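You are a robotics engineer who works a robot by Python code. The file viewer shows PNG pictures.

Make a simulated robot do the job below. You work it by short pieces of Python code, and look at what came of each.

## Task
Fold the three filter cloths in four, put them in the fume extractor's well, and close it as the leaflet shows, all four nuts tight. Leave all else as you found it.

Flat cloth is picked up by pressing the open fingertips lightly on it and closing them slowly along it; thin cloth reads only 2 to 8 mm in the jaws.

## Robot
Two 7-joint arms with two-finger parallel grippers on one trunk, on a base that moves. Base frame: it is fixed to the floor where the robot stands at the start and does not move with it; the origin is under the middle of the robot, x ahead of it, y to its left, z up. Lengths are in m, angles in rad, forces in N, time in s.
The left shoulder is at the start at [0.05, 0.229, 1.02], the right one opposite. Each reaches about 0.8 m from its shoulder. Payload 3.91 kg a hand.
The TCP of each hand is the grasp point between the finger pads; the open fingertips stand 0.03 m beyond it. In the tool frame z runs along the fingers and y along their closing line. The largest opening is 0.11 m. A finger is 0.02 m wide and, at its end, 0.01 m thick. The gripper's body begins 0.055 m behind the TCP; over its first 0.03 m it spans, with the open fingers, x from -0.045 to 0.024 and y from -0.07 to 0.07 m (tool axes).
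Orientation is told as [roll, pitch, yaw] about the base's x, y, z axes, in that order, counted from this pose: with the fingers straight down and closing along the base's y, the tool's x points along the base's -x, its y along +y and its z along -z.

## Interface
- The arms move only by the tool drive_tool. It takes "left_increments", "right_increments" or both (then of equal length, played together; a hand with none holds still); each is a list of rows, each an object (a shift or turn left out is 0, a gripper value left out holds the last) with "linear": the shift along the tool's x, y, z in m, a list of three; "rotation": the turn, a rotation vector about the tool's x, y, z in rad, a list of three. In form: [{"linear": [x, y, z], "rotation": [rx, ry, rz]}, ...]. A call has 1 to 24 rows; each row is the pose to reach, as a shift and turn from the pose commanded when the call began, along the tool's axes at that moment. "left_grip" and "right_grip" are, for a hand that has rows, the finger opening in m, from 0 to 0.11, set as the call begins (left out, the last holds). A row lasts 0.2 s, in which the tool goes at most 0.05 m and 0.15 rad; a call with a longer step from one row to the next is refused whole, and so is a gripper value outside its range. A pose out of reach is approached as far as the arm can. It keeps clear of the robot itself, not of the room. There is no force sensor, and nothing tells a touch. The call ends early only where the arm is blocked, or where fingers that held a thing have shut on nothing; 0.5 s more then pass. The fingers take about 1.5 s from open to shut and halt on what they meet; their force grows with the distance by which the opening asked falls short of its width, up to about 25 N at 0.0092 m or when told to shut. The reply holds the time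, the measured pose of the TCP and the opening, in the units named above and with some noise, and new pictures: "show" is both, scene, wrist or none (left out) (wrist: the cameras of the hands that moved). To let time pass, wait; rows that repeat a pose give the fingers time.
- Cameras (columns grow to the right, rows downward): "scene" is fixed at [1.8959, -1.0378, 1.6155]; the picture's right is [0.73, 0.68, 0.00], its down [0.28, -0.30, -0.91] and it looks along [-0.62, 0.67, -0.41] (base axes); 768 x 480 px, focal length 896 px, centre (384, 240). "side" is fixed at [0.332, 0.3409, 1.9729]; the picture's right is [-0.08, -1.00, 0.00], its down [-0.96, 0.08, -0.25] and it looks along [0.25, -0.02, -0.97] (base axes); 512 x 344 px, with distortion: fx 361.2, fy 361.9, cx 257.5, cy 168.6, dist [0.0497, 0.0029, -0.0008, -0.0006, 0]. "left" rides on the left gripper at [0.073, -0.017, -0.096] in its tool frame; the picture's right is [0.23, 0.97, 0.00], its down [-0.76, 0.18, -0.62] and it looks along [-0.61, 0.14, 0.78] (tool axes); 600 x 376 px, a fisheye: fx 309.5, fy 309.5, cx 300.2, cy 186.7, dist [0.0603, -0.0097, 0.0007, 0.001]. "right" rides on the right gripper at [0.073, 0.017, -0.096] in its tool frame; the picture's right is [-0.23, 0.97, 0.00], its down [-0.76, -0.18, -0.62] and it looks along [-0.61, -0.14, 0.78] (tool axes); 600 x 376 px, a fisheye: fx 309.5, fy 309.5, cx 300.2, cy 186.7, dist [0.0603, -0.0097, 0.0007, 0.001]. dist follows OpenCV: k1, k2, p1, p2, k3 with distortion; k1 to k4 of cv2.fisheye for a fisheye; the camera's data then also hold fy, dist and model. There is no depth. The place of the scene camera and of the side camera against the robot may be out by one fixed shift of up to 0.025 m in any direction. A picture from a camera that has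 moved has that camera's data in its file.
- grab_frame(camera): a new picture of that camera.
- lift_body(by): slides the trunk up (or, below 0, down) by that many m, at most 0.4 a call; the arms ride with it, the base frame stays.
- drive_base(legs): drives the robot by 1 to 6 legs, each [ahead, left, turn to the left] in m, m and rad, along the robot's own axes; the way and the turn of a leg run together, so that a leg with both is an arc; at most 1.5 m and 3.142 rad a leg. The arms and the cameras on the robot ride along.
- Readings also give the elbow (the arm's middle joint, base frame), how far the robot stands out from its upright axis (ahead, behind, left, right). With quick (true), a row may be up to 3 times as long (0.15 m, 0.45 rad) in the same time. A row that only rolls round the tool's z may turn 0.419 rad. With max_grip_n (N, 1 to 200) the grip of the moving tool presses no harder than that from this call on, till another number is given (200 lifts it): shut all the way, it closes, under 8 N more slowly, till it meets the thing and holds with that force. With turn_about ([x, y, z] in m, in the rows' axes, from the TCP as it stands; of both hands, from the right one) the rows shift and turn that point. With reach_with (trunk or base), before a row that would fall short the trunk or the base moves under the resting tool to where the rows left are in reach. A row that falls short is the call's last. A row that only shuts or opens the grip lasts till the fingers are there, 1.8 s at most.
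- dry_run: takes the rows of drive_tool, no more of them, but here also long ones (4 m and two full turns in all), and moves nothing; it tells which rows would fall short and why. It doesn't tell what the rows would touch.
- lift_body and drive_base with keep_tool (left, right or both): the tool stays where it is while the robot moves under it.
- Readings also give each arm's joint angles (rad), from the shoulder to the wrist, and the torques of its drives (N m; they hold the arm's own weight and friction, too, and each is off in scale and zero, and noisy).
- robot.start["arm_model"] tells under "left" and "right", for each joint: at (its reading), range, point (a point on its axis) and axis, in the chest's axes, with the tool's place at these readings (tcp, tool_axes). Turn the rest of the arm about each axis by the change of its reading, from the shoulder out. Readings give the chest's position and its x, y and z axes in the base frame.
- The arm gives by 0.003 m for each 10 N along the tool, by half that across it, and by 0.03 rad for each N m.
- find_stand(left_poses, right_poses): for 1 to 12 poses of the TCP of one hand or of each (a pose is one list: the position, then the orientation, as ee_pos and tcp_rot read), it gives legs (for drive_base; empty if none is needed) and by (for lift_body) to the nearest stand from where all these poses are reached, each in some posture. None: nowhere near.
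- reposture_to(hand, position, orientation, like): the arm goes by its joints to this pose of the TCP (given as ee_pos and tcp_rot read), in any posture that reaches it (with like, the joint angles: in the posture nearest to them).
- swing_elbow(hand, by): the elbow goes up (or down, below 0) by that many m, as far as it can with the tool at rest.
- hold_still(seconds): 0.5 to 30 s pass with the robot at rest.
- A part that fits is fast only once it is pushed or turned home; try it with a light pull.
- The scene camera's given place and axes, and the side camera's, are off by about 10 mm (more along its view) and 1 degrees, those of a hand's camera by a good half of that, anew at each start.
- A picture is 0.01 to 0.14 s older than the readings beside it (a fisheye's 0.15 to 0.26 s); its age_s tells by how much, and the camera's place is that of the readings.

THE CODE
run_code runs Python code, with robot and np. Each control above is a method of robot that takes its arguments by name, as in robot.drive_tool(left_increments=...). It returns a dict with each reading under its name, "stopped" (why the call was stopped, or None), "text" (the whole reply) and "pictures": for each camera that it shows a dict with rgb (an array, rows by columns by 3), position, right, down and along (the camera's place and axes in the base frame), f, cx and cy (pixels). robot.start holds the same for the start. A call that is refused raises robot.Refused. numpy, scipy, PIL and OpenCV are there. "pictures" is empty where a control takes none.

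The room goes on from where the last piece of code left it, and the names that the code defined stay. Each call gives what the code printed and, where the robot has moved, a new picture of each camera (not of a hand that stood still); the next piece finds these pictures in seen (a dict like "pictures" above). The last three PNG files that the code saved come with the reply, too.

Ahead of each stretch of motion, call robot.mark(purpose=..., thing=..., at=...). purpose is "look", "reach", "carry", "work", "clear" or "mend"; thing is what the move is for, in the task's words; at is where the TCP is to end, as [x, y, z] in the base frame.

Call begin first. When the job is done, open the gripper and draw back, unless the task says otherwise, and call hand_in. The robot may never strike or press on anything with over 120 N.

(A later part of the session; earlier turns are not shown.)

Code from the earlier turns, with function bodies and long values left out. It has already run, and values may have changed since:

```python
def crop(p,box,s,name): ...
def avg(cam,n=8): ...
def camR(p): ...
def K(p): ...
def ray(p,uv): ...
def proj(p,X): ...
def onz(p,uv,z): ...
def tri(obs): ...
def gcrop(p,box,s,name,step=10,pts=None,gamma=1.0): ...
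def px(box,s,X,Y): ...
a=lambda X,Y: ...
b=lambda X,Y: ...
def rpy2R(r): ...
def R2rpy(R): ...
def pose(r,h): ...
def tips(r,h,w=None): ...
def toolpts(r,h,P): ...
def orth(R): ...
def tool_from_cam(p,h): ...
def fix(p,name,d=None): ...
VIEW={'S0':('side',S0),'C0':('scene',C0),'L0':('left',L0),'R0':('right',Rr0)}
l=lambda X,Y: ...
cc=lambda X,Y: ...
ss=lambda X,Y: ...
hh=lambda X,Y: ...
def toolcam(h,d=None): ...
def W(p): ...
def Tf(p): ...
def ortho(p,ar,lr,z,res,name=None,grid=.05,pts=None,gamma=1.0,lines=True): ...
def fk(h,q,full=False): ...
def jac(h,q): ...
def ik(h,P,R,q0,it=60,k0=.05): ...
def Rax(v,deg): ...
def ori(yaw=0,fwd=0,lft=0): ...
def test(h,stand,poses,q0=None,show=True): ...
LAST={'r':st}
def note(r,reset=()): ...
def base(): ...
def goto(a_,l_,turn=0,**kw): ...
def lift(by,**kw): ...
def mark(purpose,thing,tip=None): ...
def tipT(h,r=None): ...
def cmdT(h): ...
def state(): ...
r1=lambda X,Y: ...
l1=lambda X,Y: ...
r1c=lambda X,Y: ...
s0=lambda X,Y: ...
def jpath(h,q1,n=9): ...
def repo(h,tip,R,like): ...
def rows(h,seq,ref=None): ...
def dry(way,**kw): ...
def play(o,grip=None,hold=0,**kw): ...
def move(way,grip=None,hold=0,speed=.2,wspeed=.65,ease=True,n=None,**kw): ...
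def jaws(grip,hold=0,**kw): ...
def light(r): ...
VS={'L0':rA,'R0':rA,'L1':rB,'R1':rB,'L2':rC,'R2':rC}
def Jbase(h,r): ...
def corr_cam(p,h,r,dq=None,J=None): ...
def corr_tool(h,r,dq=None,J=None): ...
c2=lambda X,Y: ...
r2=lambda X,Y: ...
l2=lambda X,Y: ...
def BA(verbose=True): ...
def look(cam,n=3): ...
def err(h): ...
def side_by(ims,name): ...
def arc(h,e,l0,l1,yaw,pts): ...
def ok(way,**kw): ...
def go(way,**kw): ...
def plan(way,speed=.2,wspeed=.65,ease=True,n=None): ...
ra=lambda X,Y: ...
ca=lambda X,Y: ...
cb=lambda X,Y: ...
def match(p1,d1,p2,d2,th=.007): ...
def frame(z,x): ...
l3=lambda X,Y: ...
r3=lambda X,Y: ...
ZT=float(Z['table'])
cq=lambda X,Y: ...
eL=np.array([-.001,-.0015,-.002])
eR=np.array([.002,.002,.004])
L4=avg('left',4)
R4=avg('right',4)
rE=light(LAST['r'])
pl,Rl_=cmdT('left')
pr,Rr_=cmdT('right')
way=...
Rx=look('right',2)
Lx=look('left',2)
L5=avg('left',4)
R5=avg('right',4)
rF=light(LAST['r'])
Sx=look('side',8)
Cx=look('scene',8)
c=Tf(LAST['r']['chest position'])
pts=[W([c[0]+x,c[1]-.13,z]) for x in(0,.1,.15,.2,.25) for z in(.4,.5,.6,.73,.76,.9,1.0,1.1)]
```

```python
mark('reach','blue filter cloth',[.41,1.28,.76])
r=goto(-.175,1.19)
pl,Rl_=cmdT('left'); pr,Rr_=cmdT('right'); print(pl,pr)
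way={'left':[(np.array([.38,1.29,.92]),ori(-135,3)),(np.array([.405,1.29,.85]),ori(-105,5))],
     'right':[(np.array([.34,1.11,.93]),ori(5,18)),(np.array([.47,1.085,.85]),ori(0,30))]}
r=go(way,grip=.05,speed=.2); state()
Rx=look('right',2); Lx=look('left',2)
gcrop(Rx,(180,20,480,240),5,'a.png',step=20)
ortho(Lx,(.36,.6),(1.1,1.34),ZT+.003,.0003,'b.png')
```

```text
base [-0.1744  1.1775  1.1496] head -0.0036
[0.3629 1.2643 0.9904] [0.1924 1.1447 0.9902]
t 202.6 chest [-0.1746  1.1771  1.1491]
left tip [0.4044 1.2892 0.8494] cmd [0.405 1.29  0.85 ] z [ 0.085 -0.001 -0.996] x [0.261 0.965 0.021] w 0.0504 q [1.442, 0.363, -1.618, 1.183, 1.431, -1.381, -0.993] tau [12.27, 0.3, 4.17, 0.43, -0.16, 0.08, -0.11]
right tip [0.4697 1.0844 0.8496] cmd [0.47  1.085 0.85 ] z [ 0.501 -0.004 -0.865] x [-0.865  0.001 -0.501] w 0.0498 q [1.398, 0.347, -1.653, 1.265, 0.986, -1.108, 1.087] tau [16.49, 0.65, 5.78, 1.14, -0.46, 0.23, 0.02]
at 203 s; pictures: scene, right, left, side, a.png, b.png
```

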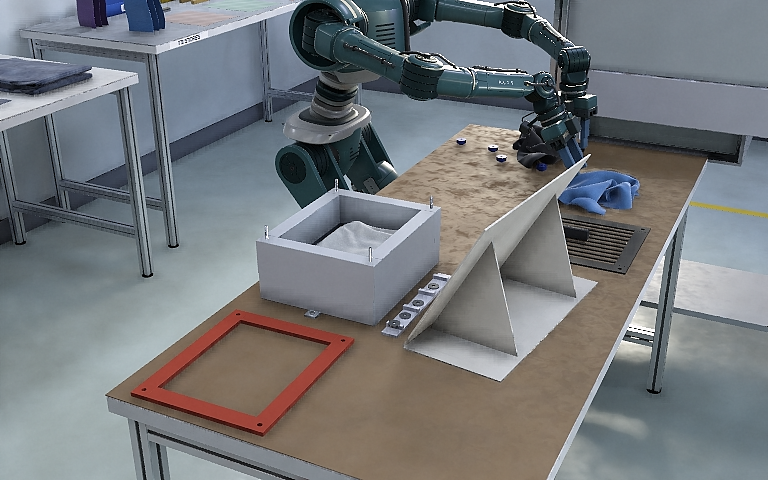

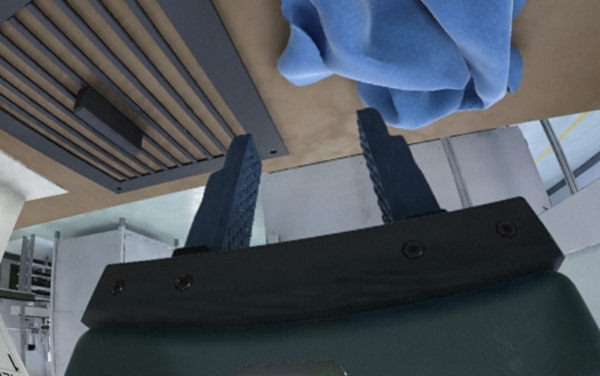

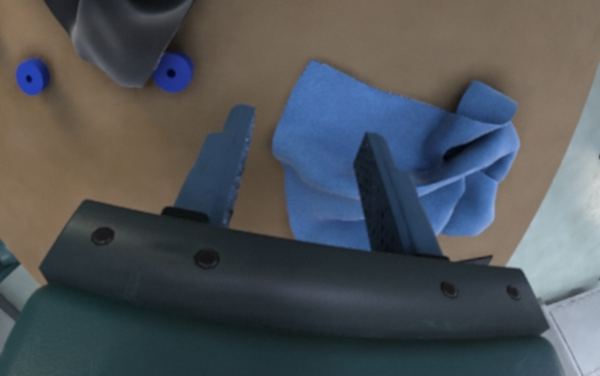

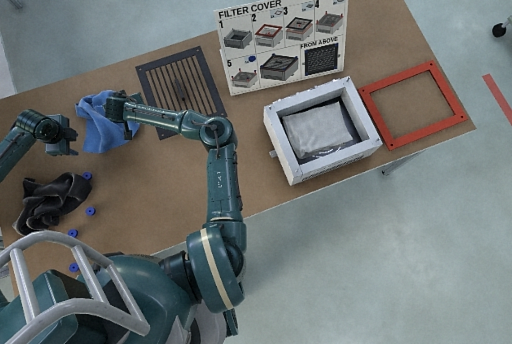

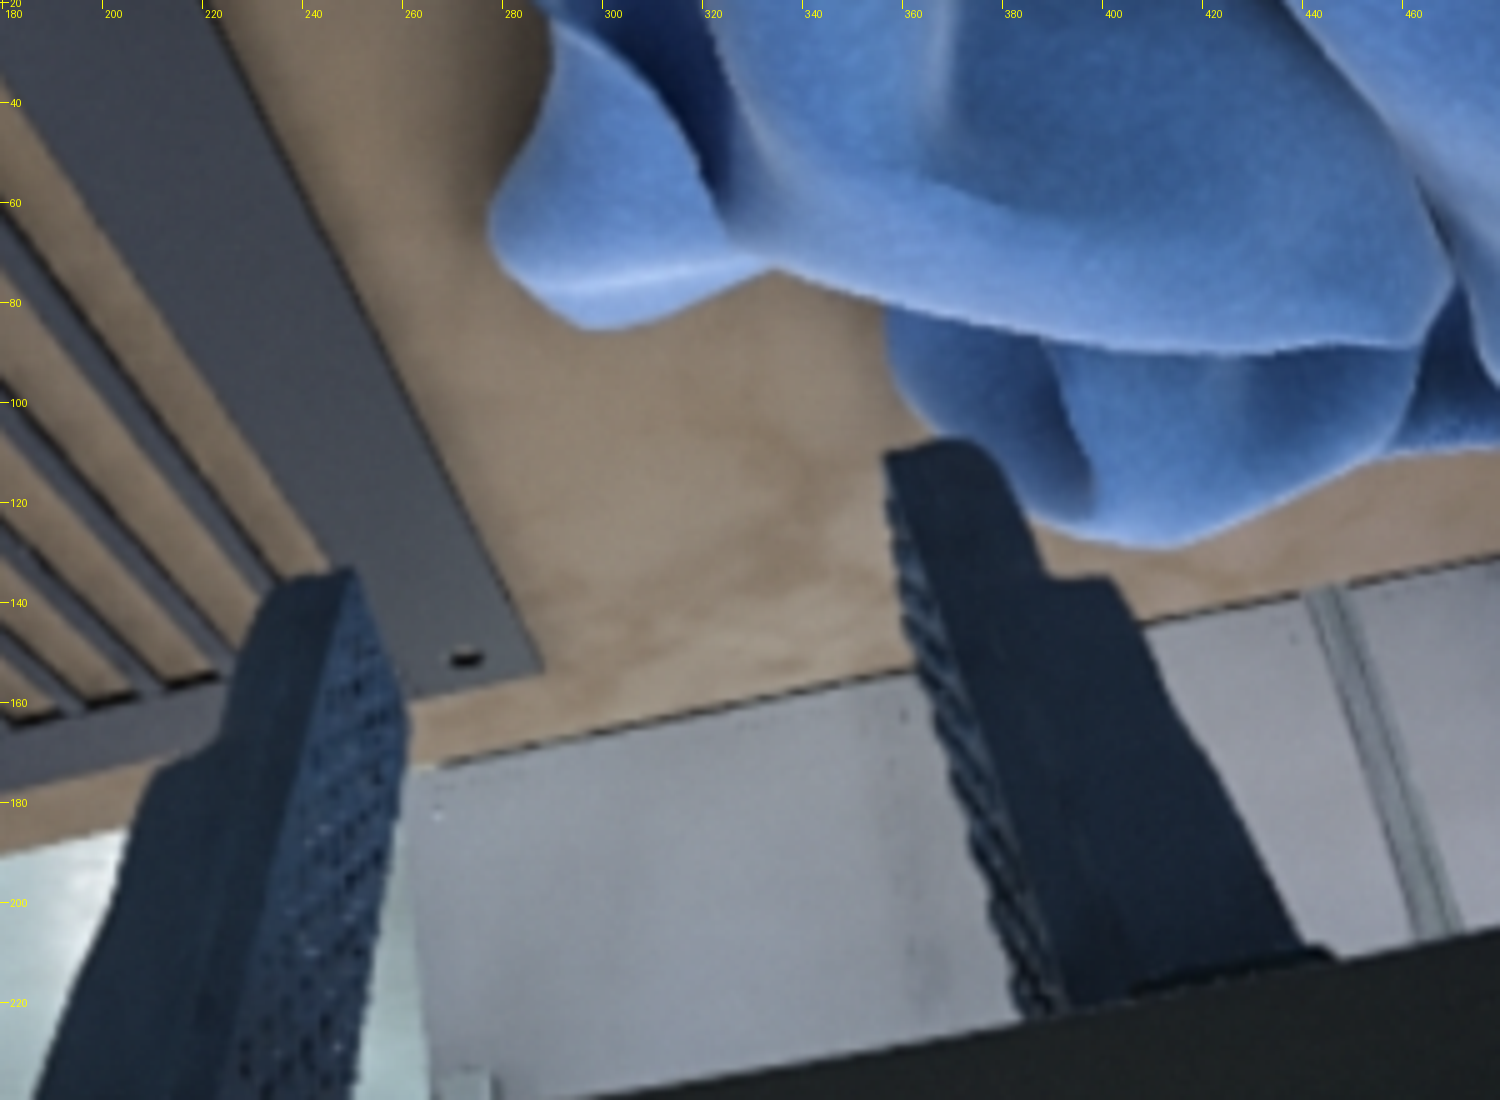

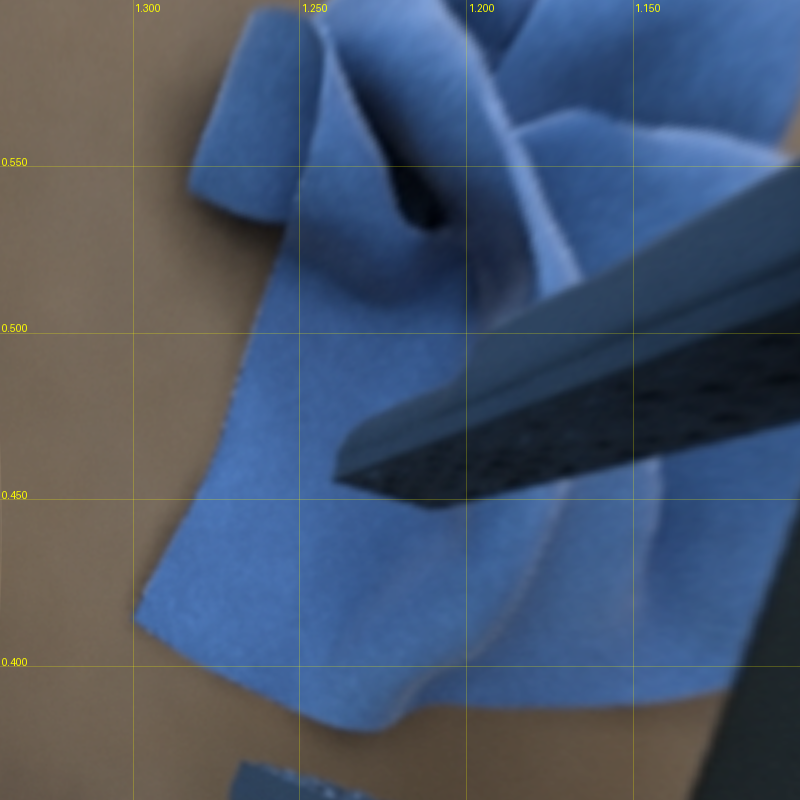

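```python
eL=err('left'); eR=err('right'); print(eL,eR)
gL=np.array([.427,1.278,ZT+.0005])-eL; gR=np.array([.527,1.087,ZT+.008])-eR
way={'left':[(gL+[0,0,.035],ori(-117,0)),(gL,ori(-117,0))],'right':[(gR+[-.005,0,.04],ori(0,27)),(gR,ori(0,27))]}
mark('reach','blue filter cloth',gL)
r=go(way,grip={'left':.04,'right':.046},speed=[.1,.05]); state()
Rx=look('right',1); Lx=look('left',1)
gcrop(Lx,(200,50,430,220),3.3,'t1.jpg',step=20); gcrop(Rx,(190,50,420,220),3.3,'t2.jpg',step=20); side_by(['t1.jpg','t2.jpg'],'a.png')
```

```text
[-0.0014 -0.0018 -0.0023] [0.0039 0.0015 0.0059]
t 204.6 chest [-0.1747  1.1769  1.1493]
left tip [0.4283 1.2793 0.7641] cmd [0.4284 1.2798 0.7625] z [-0.002  0.    -1.   ] x [ 0.456  0.89  -0.001] w 0.0405 q [1.292, 0.108, -1.604, 0.651, 1.45, -1.314, -1.477] tau [11.13, -1.35, 2.14, -0.13, -0.16, 0.31, 0.01]
right tip [0.5219 1.0857 0.7617] cmd [0.5231 1.0855 0.7618] z [ 0.456  0.004 -0.89 ] x [-0.89   0.001 -0.456] w 0.0459 q [1.239, 0.047, -1.588, 0.576, 1.103, -0.888, 0.7] tau [17.32, -0.75, 3.22, 1.1, -0.21, 0.37, -0.01]
at 205 s; pictures: scene, right, left, side, a.png
```

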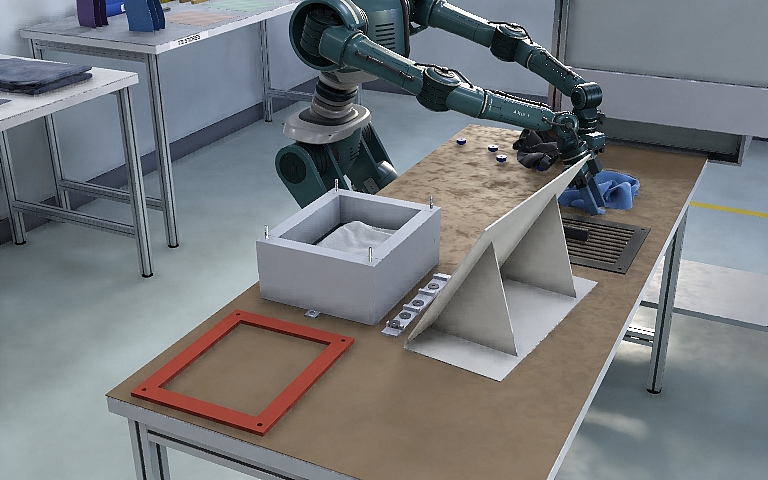

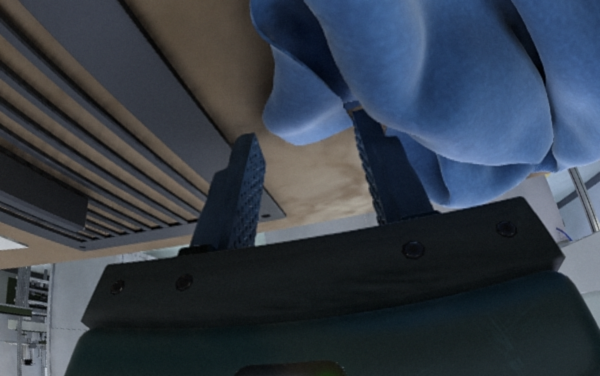

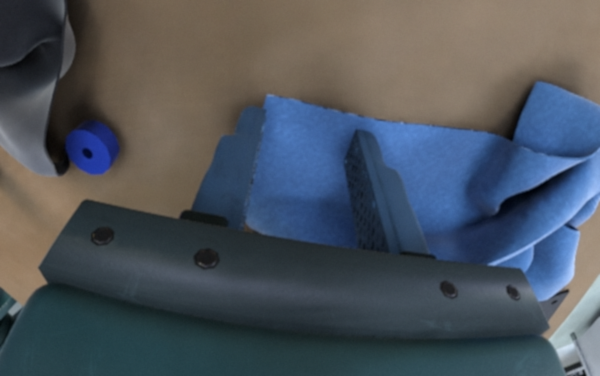

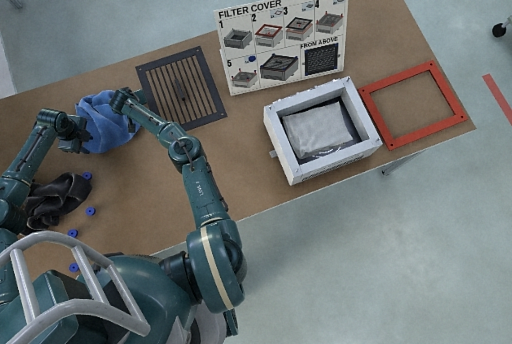

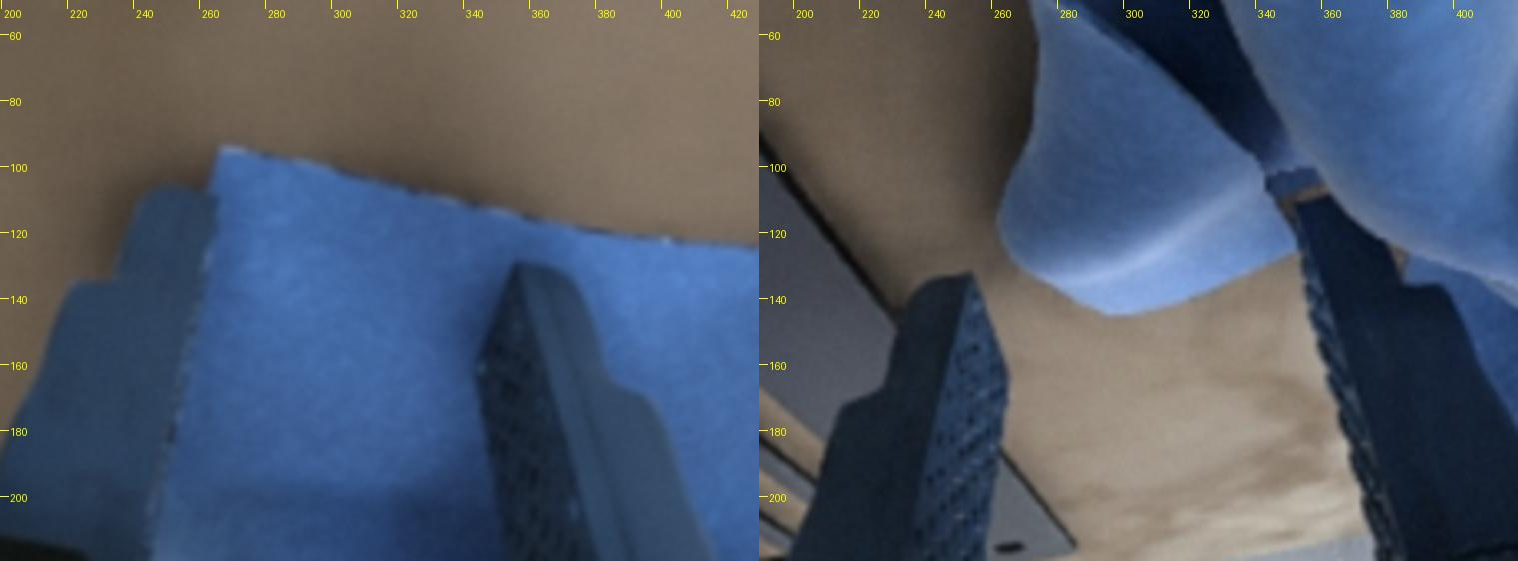

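```python
state()
from PIL import Image
for cam in ('left','right','side'):
    p=look(cam,2)
    Image.fromarray(np.clip(p['rgb'],0,255).astype(np.uint8)).resize((p['rgb'].shape[1]*2,p['rgb'].shape[0]*2),Image.LANCZOS).save(f'{cam}.png')
```

```text
t 204.6 chest [-0.1747  1.1769  1.1493]
left tip [0.4283 1.2793 0.7641] cmd [0.4284 1.2798 0.7625] z [-0.002  0.    -1.   ] x [ 0.456  0.89  -0.001] w 0.0405 q [1.292, 0.108, -1.604, 0.651, 1.45, -1.314, -1.477] tau [11.13, -1.35, 2.14, -0.13, -0.16, 0.31, 0.01]
right tip [0.5219 1.0857 0.7617] cmd [0.5231 1.0855 0.7618] z [ 0.456  0.004 -0.89 ] x [-0.89   0.001 -0.456] w 0.0459 q [1.239, 0.047, -1.588, 0.576, 1.103, -0.888, 0.7] tau [17.32, -0.75, 3.22, 1.1, -0.21, 0.37, -0.01]
at 205 s; pictures: left.png, right.png, side.png
```

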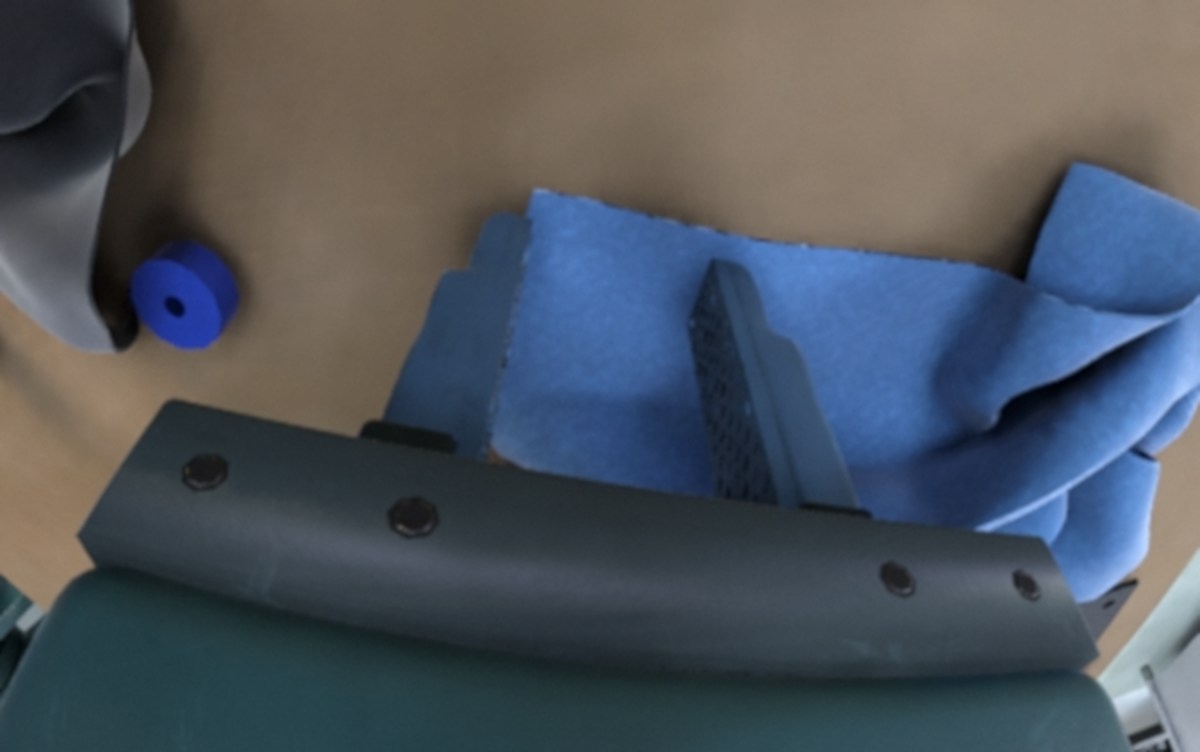

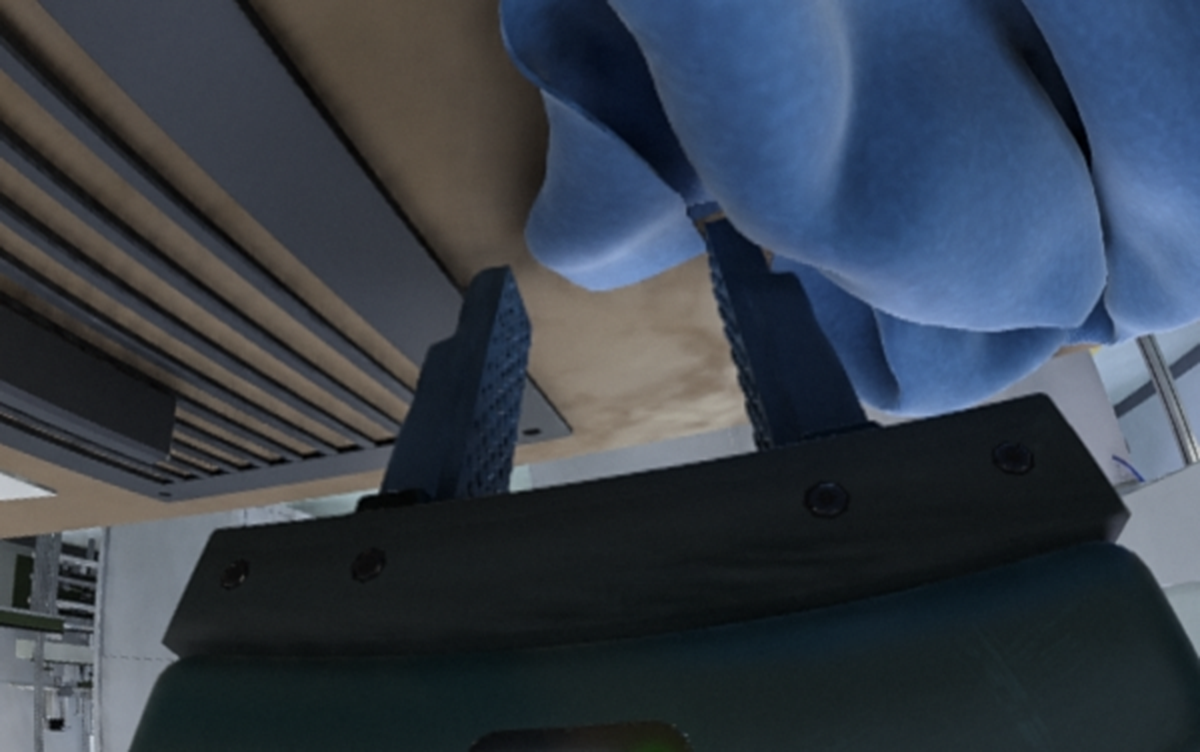

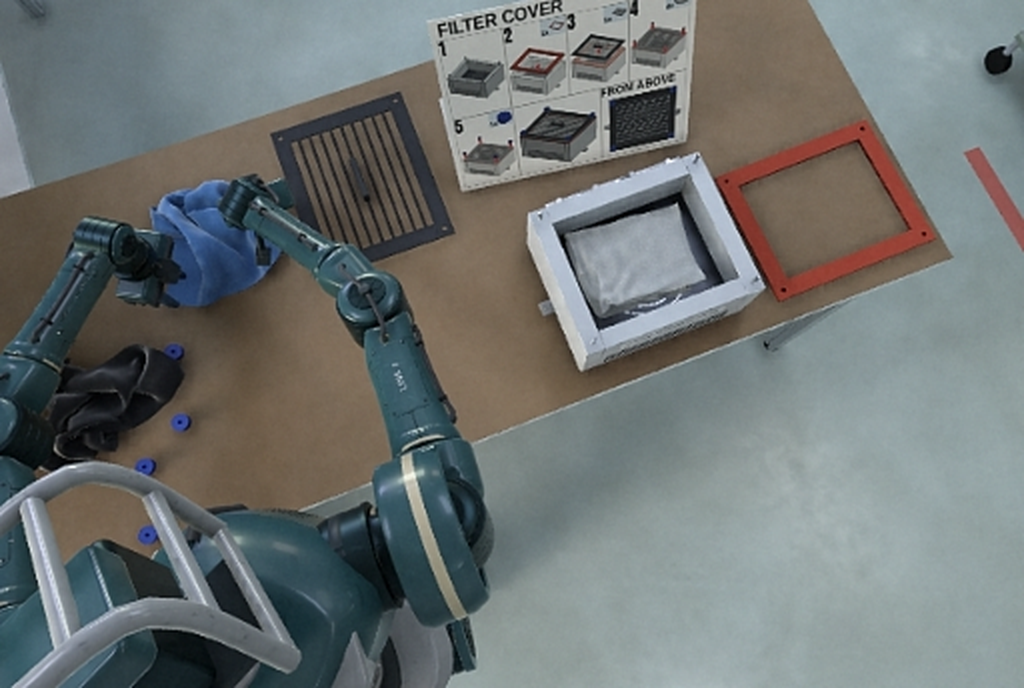

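```python
print(err('right'),err('left'))
pr,Rr=cmdT('right'); pl,Rl=cmdT('left')
mark('work','blue filter cloth',pr+[-.005,0,-.001])
move({'right':[(pr+[-.005,0,-.001],Rr)],'left':[(pl,Rl)]},grip={'left':.02,'right':.025},speed=.02)
jaws({'left':0,'right':0})
state()
def snap(cams=('left','right','side'),s=2,n=2):
    out={}
    for cam in cams:
        p=look(cam,n); out[cam]=p
        Image.fromarray(p['rgb']).resize((int(p['rgb'].shape[1]*s),int(p['rgb'].shape[0]*s)),Image.LANCZOS).save(f'{cam}.png')
    return out
P=snap(('left','right'))
```

```text
[0.0043 0.0006 0.0052] [-0.0014 -0.0019 -0.0023]
t 211.1 chest [-0.1745  1.1769  1.1492]
left tip [0.4291 1.2793 0.7641] cmd [0.4284 1.2798 0.7625] z [ 0.  0. -1.] x [0.451 0.892 0.   ] w 0.0027 q [1.29, 0.106, -1.602, 0.651, 1.447, -1.312, -1.471] tau [10.78, -1.63, 2.15, 0.28, 0.17, -0.08, -0.05]
right tip [0.5182 1.0855 0.7612] cmd [0.5181 1.0855 0.7608] z [ 0.454  0.001 -0.891] x [-0.891  0.001 -0.454] w 0.003 q [1.237, 0.068, -1.593, 0.623, 1.087, -0.899, 0.731] tau [17.07, -0.66, 3.29, 1.12, -0.18, 0.29, -0.01]
at 211 s; pictures: scene, right, left, side, left.png, right.png
```

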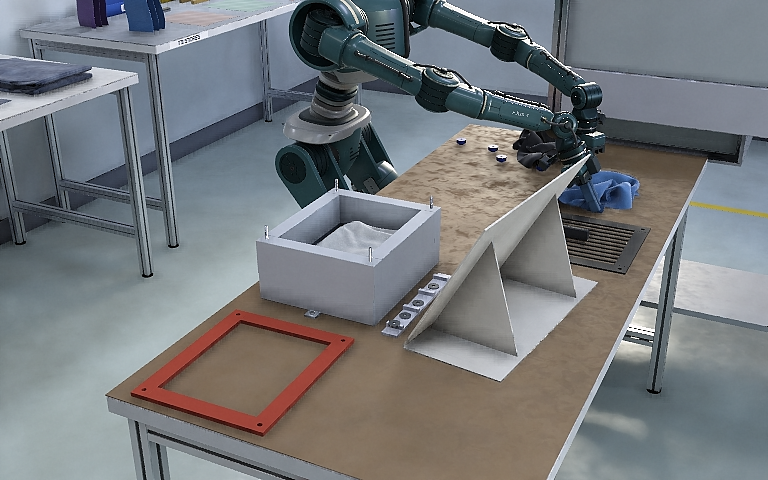

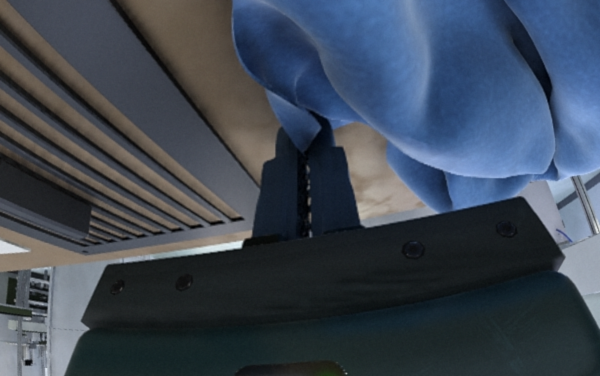

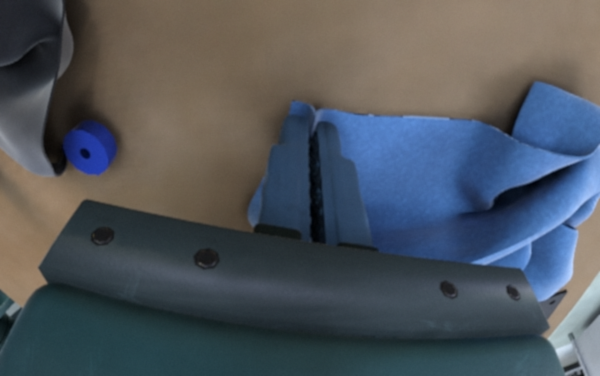

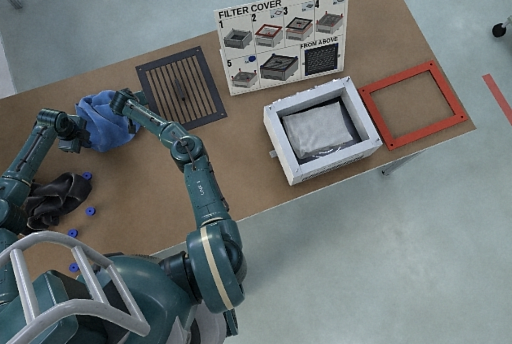

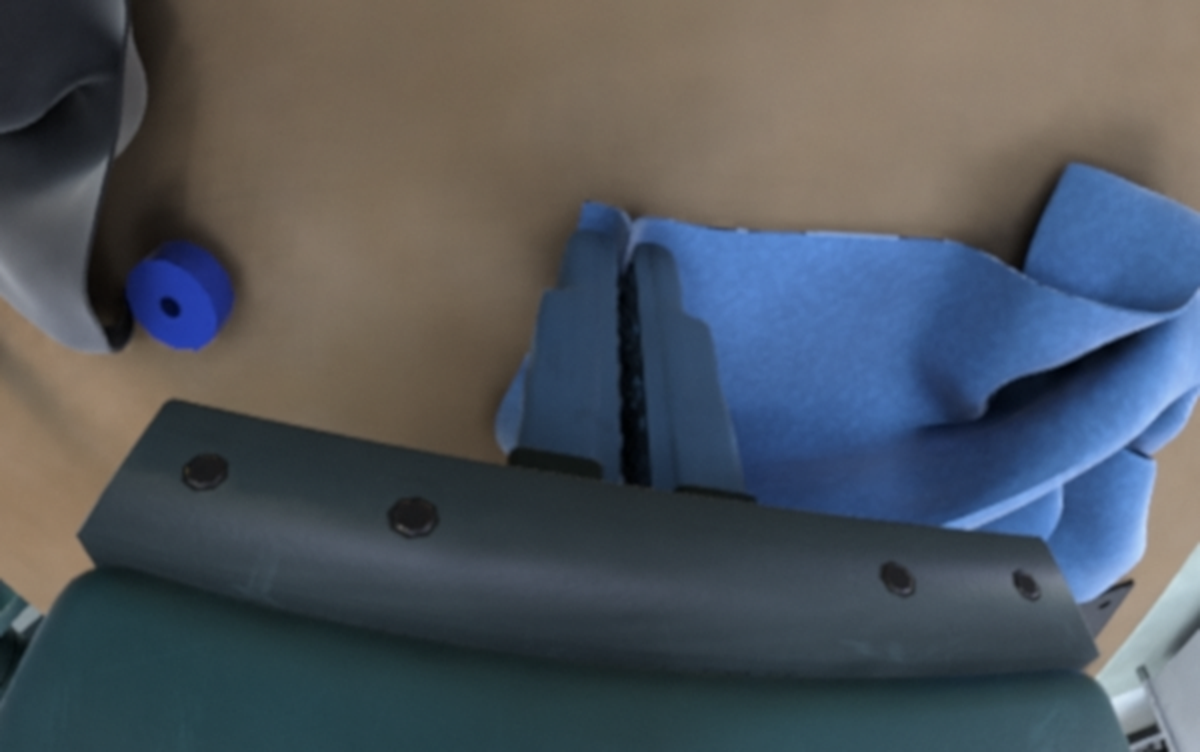

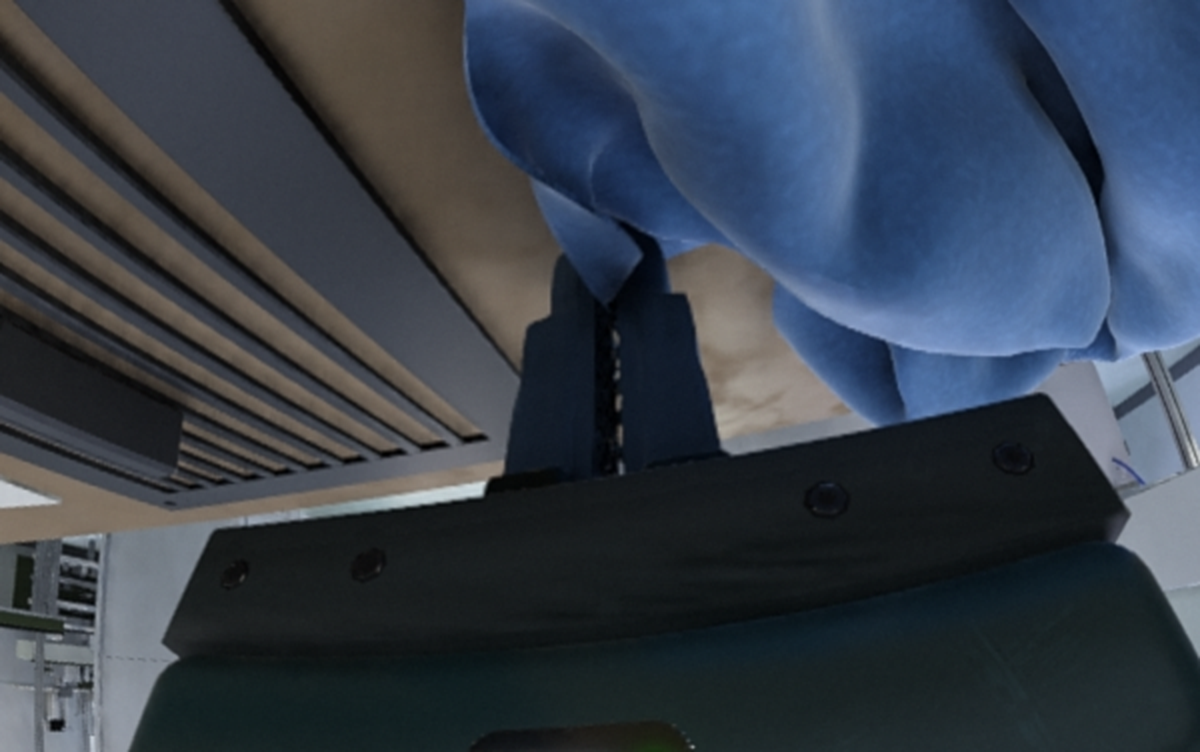

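```python
pr,Rr=cmdT('right'); pl,Rl=cmdT('left')
way={'left':[(pl+[0,0,.06],ori(-113)),([.40,1.28,.98],ori(-100,8)),([.33,1.27,1.12],ori(-90,15))],
     'right':[(pr+[-.005,0,.06],ori(-8,25)),([.44,1.05,.98],ori(-45,20)),([.33,1.01,1.12],ori(-80,15))]}
print(ok(way))
```

```text
True
at 211 s; pictures: scene, side
```

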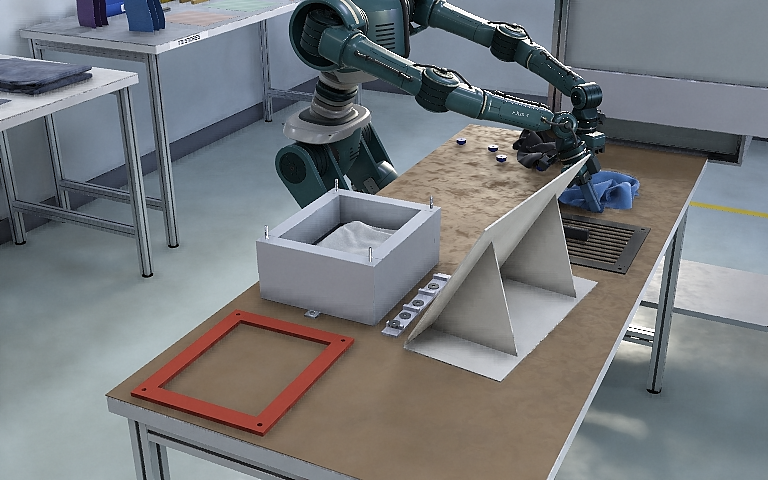

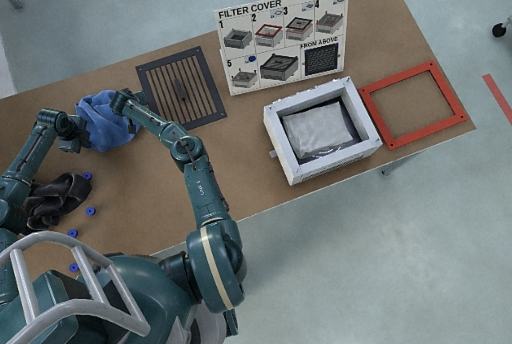

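```python
way={'left':[(pl+[0,0,.06],ori(-113)),([.42,1.275,.98],ori(-100,8)),([.37,1.26,1.14],ori(-90,15))],
     'right':[(pr+[-.005,0,.06],ori(-8,25)),([.45,1.05,.98],ori(-45,20)),([.37,1.00,1.14],ori(-80,15))]}
mark('carry','blue filter cloth',[.37,1.26,1.14])
go(way,speed=.18)
state()
P=snap(('left','right'))
p=look('scene',3); gcrop(p,(440,0,700,240),4,'scene.png',20)
```

```text
t 214.3 chest [-0.1742  1.1772  1.1496]
left tip [0.3699 1.2594 1.1402] cmd [0.37 1.26 1.14] z [ 0.259  0.004 -0.966] x [0.001 1.    0.004] w 0.0027 q [1.908, 0.356, -1.415, 1.339, 1.595, -1.766, -0.579] tau [10.65, -0.81, 4.25, -1.08, -0.2, 0.18, -0.1]
right tip [0.3708 1.     1.1399] cmd [0.37 1.   1.14] z [ 0.26   0.001 -0.966] x [-0.171  0.984 -0.045] w 0.003 q [1.847, 0.578, -1.328, 1.433, 1.55, -1.819, 2.244] tau [13.91, -0.14, 5.77, -0.29, -0.26, 0.26, -0.03]
at 216 s; pictures: scene, right, left, side, left.png, right.png, scene.png
```

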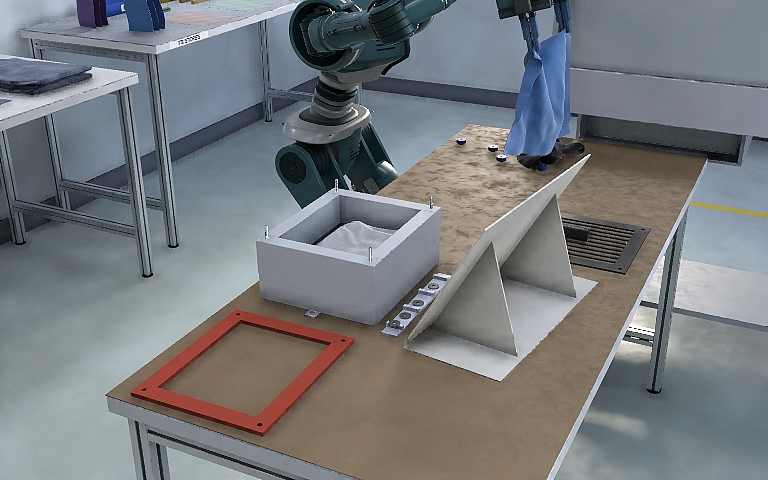

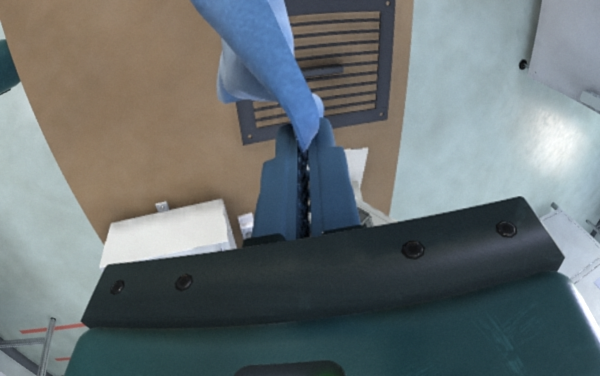

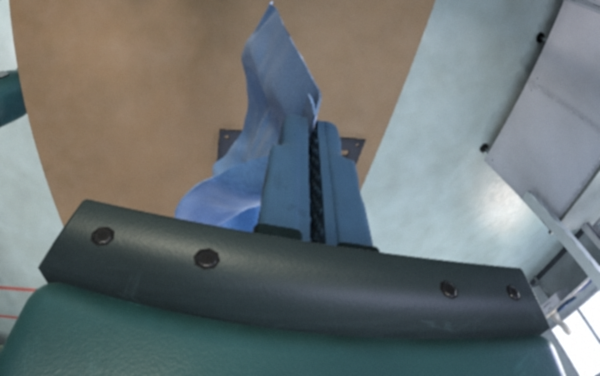

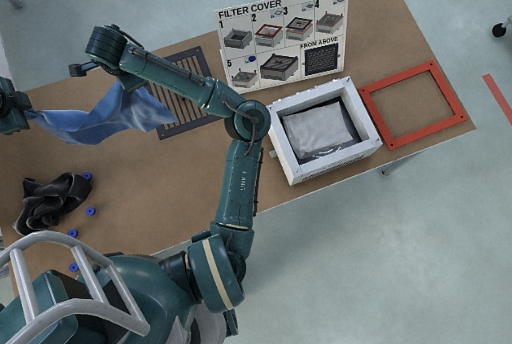

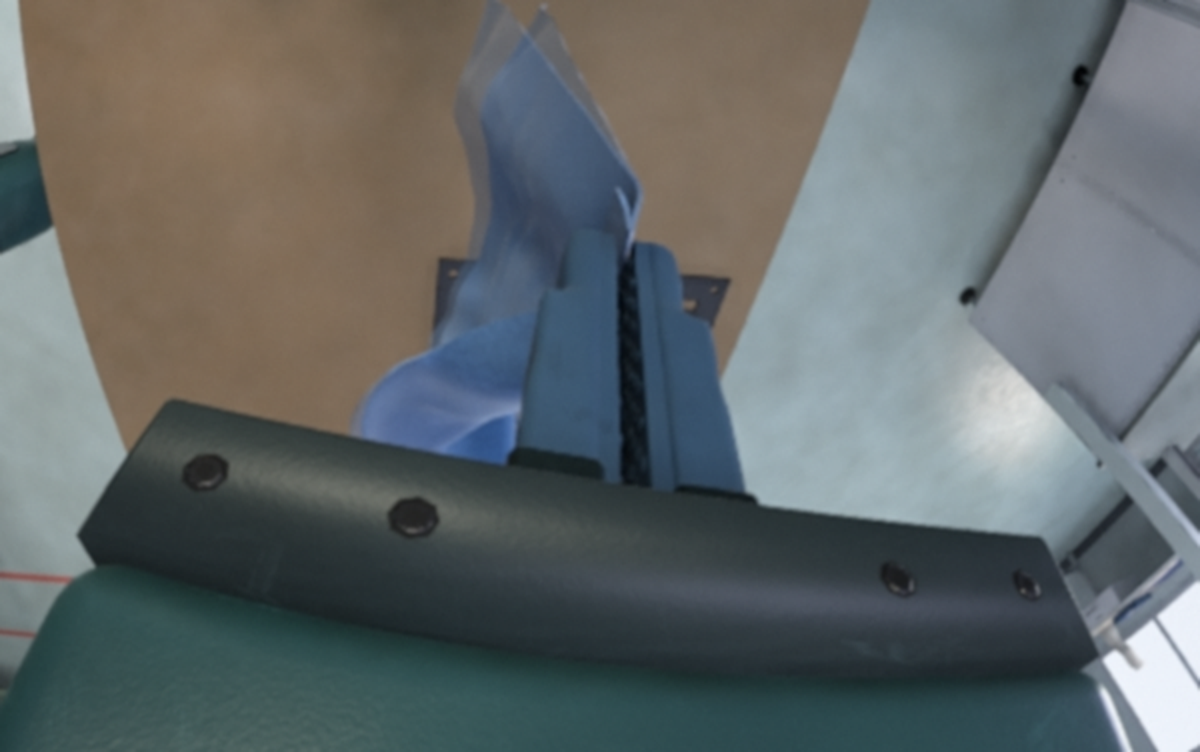

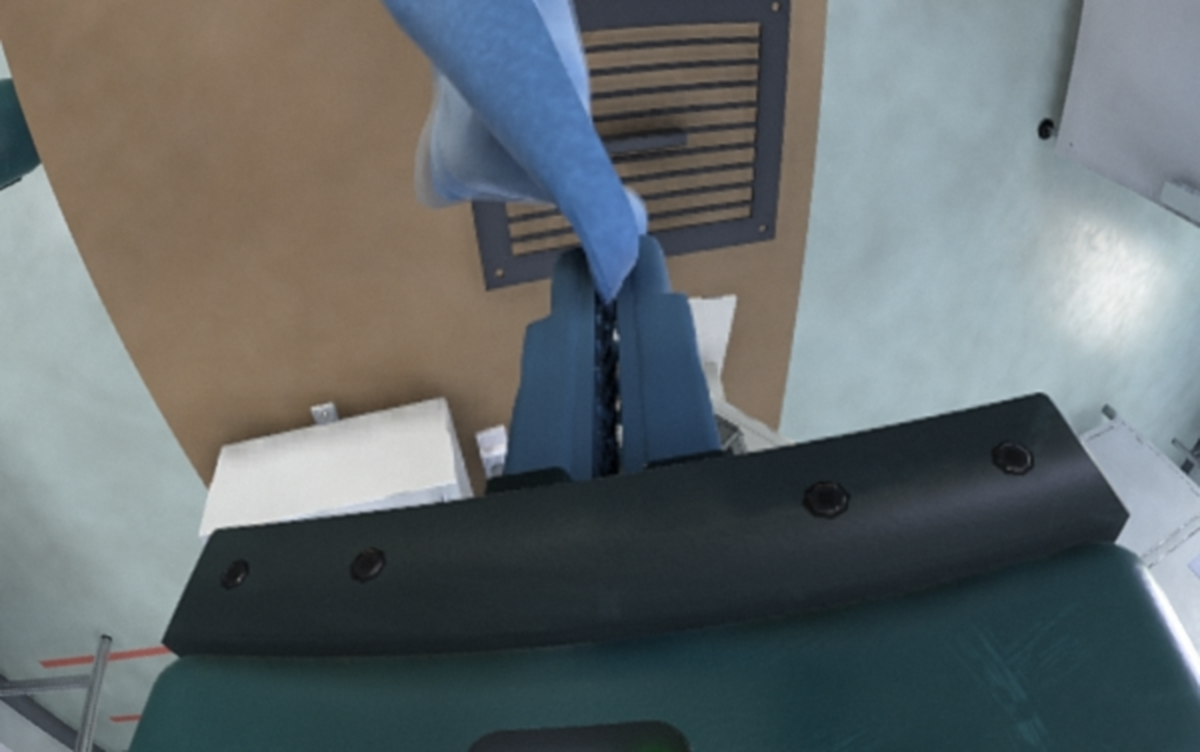

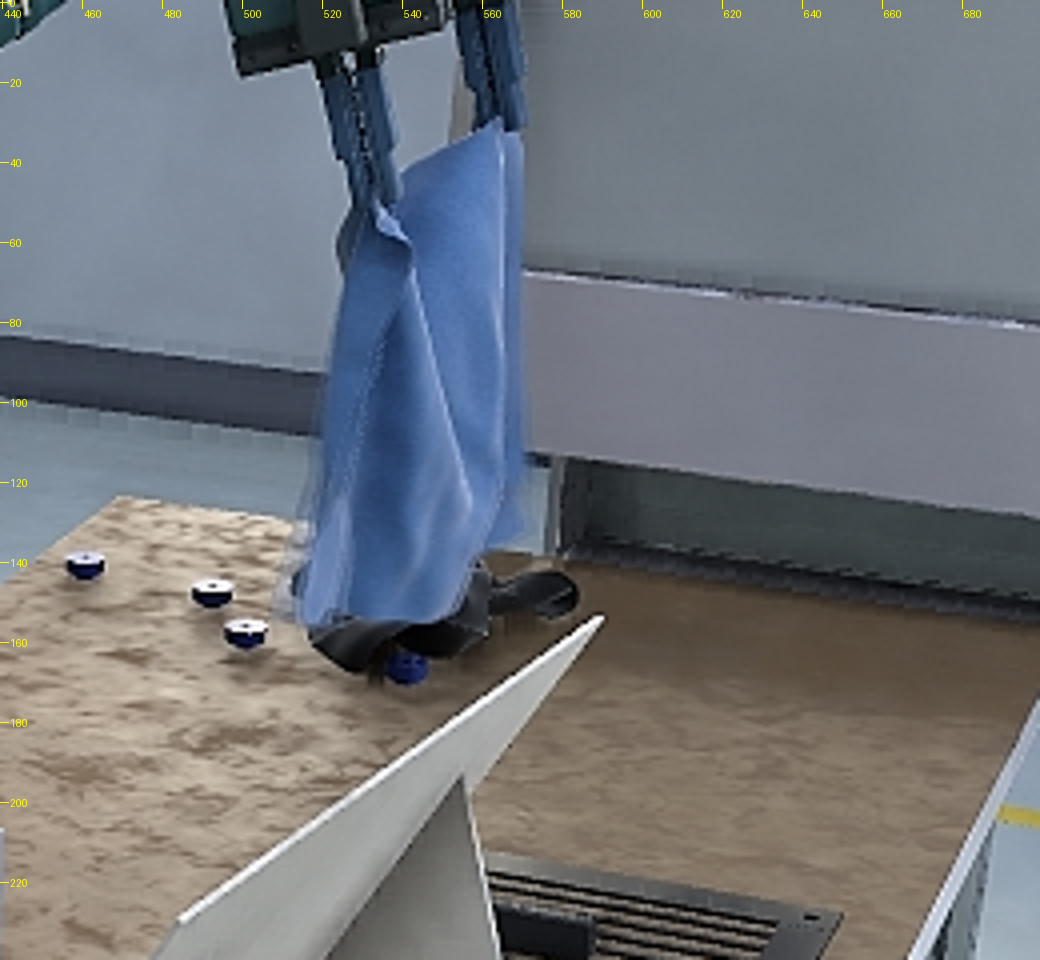

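```python
mark('carry','blue filter cloth',[.275,1.163,1.14])
goto(-0.27,1.08)
state()
p=look('side',1); gcrop(p,(0,40,260,240),4,'side.png',20)
p2=look('scene',1); gcrop(p2,(400,0,660,240),4,'scene.png',20)
p3=look('right',1); gcrop(p3,(0,0,600,376),2,'right.png',50)
```

```text
base [-0.2705  1.083   1.1495] head -0.0024
t 218.2 chest [-0.2705  1.083   1.1495]
left tip [0.2738 1.166  1.14  ] cmd [0.2738 1.166  1.14  ] z [ 0.259  0.004 -0.966] x [0.001 1.    0.004] w 0.0027 q [1.908, 0.356, -1.415, 1.337, 1.595, -1.766, -0.581] tau [10.72, 0.19, 4.25, -0.91, -0.22, 0.12, -0.04]
right tip [0.2749 0.9068 1.1403] cmd [0.2749 0.9068 1.1403] z [ 0.259  0.001 -0.966] x [-0.173  0.984 -0.045] w 0.003 q [1.847, 0.576, -1.328, 1.433, 1.55, -1.82, 2.244] tau [14.42, -0.59, 5.6, -0.44, -0.17, 0.19, 0.01]
at 220 s; pictures: scene, right, left, side, side.png, scene.png, right.png
```

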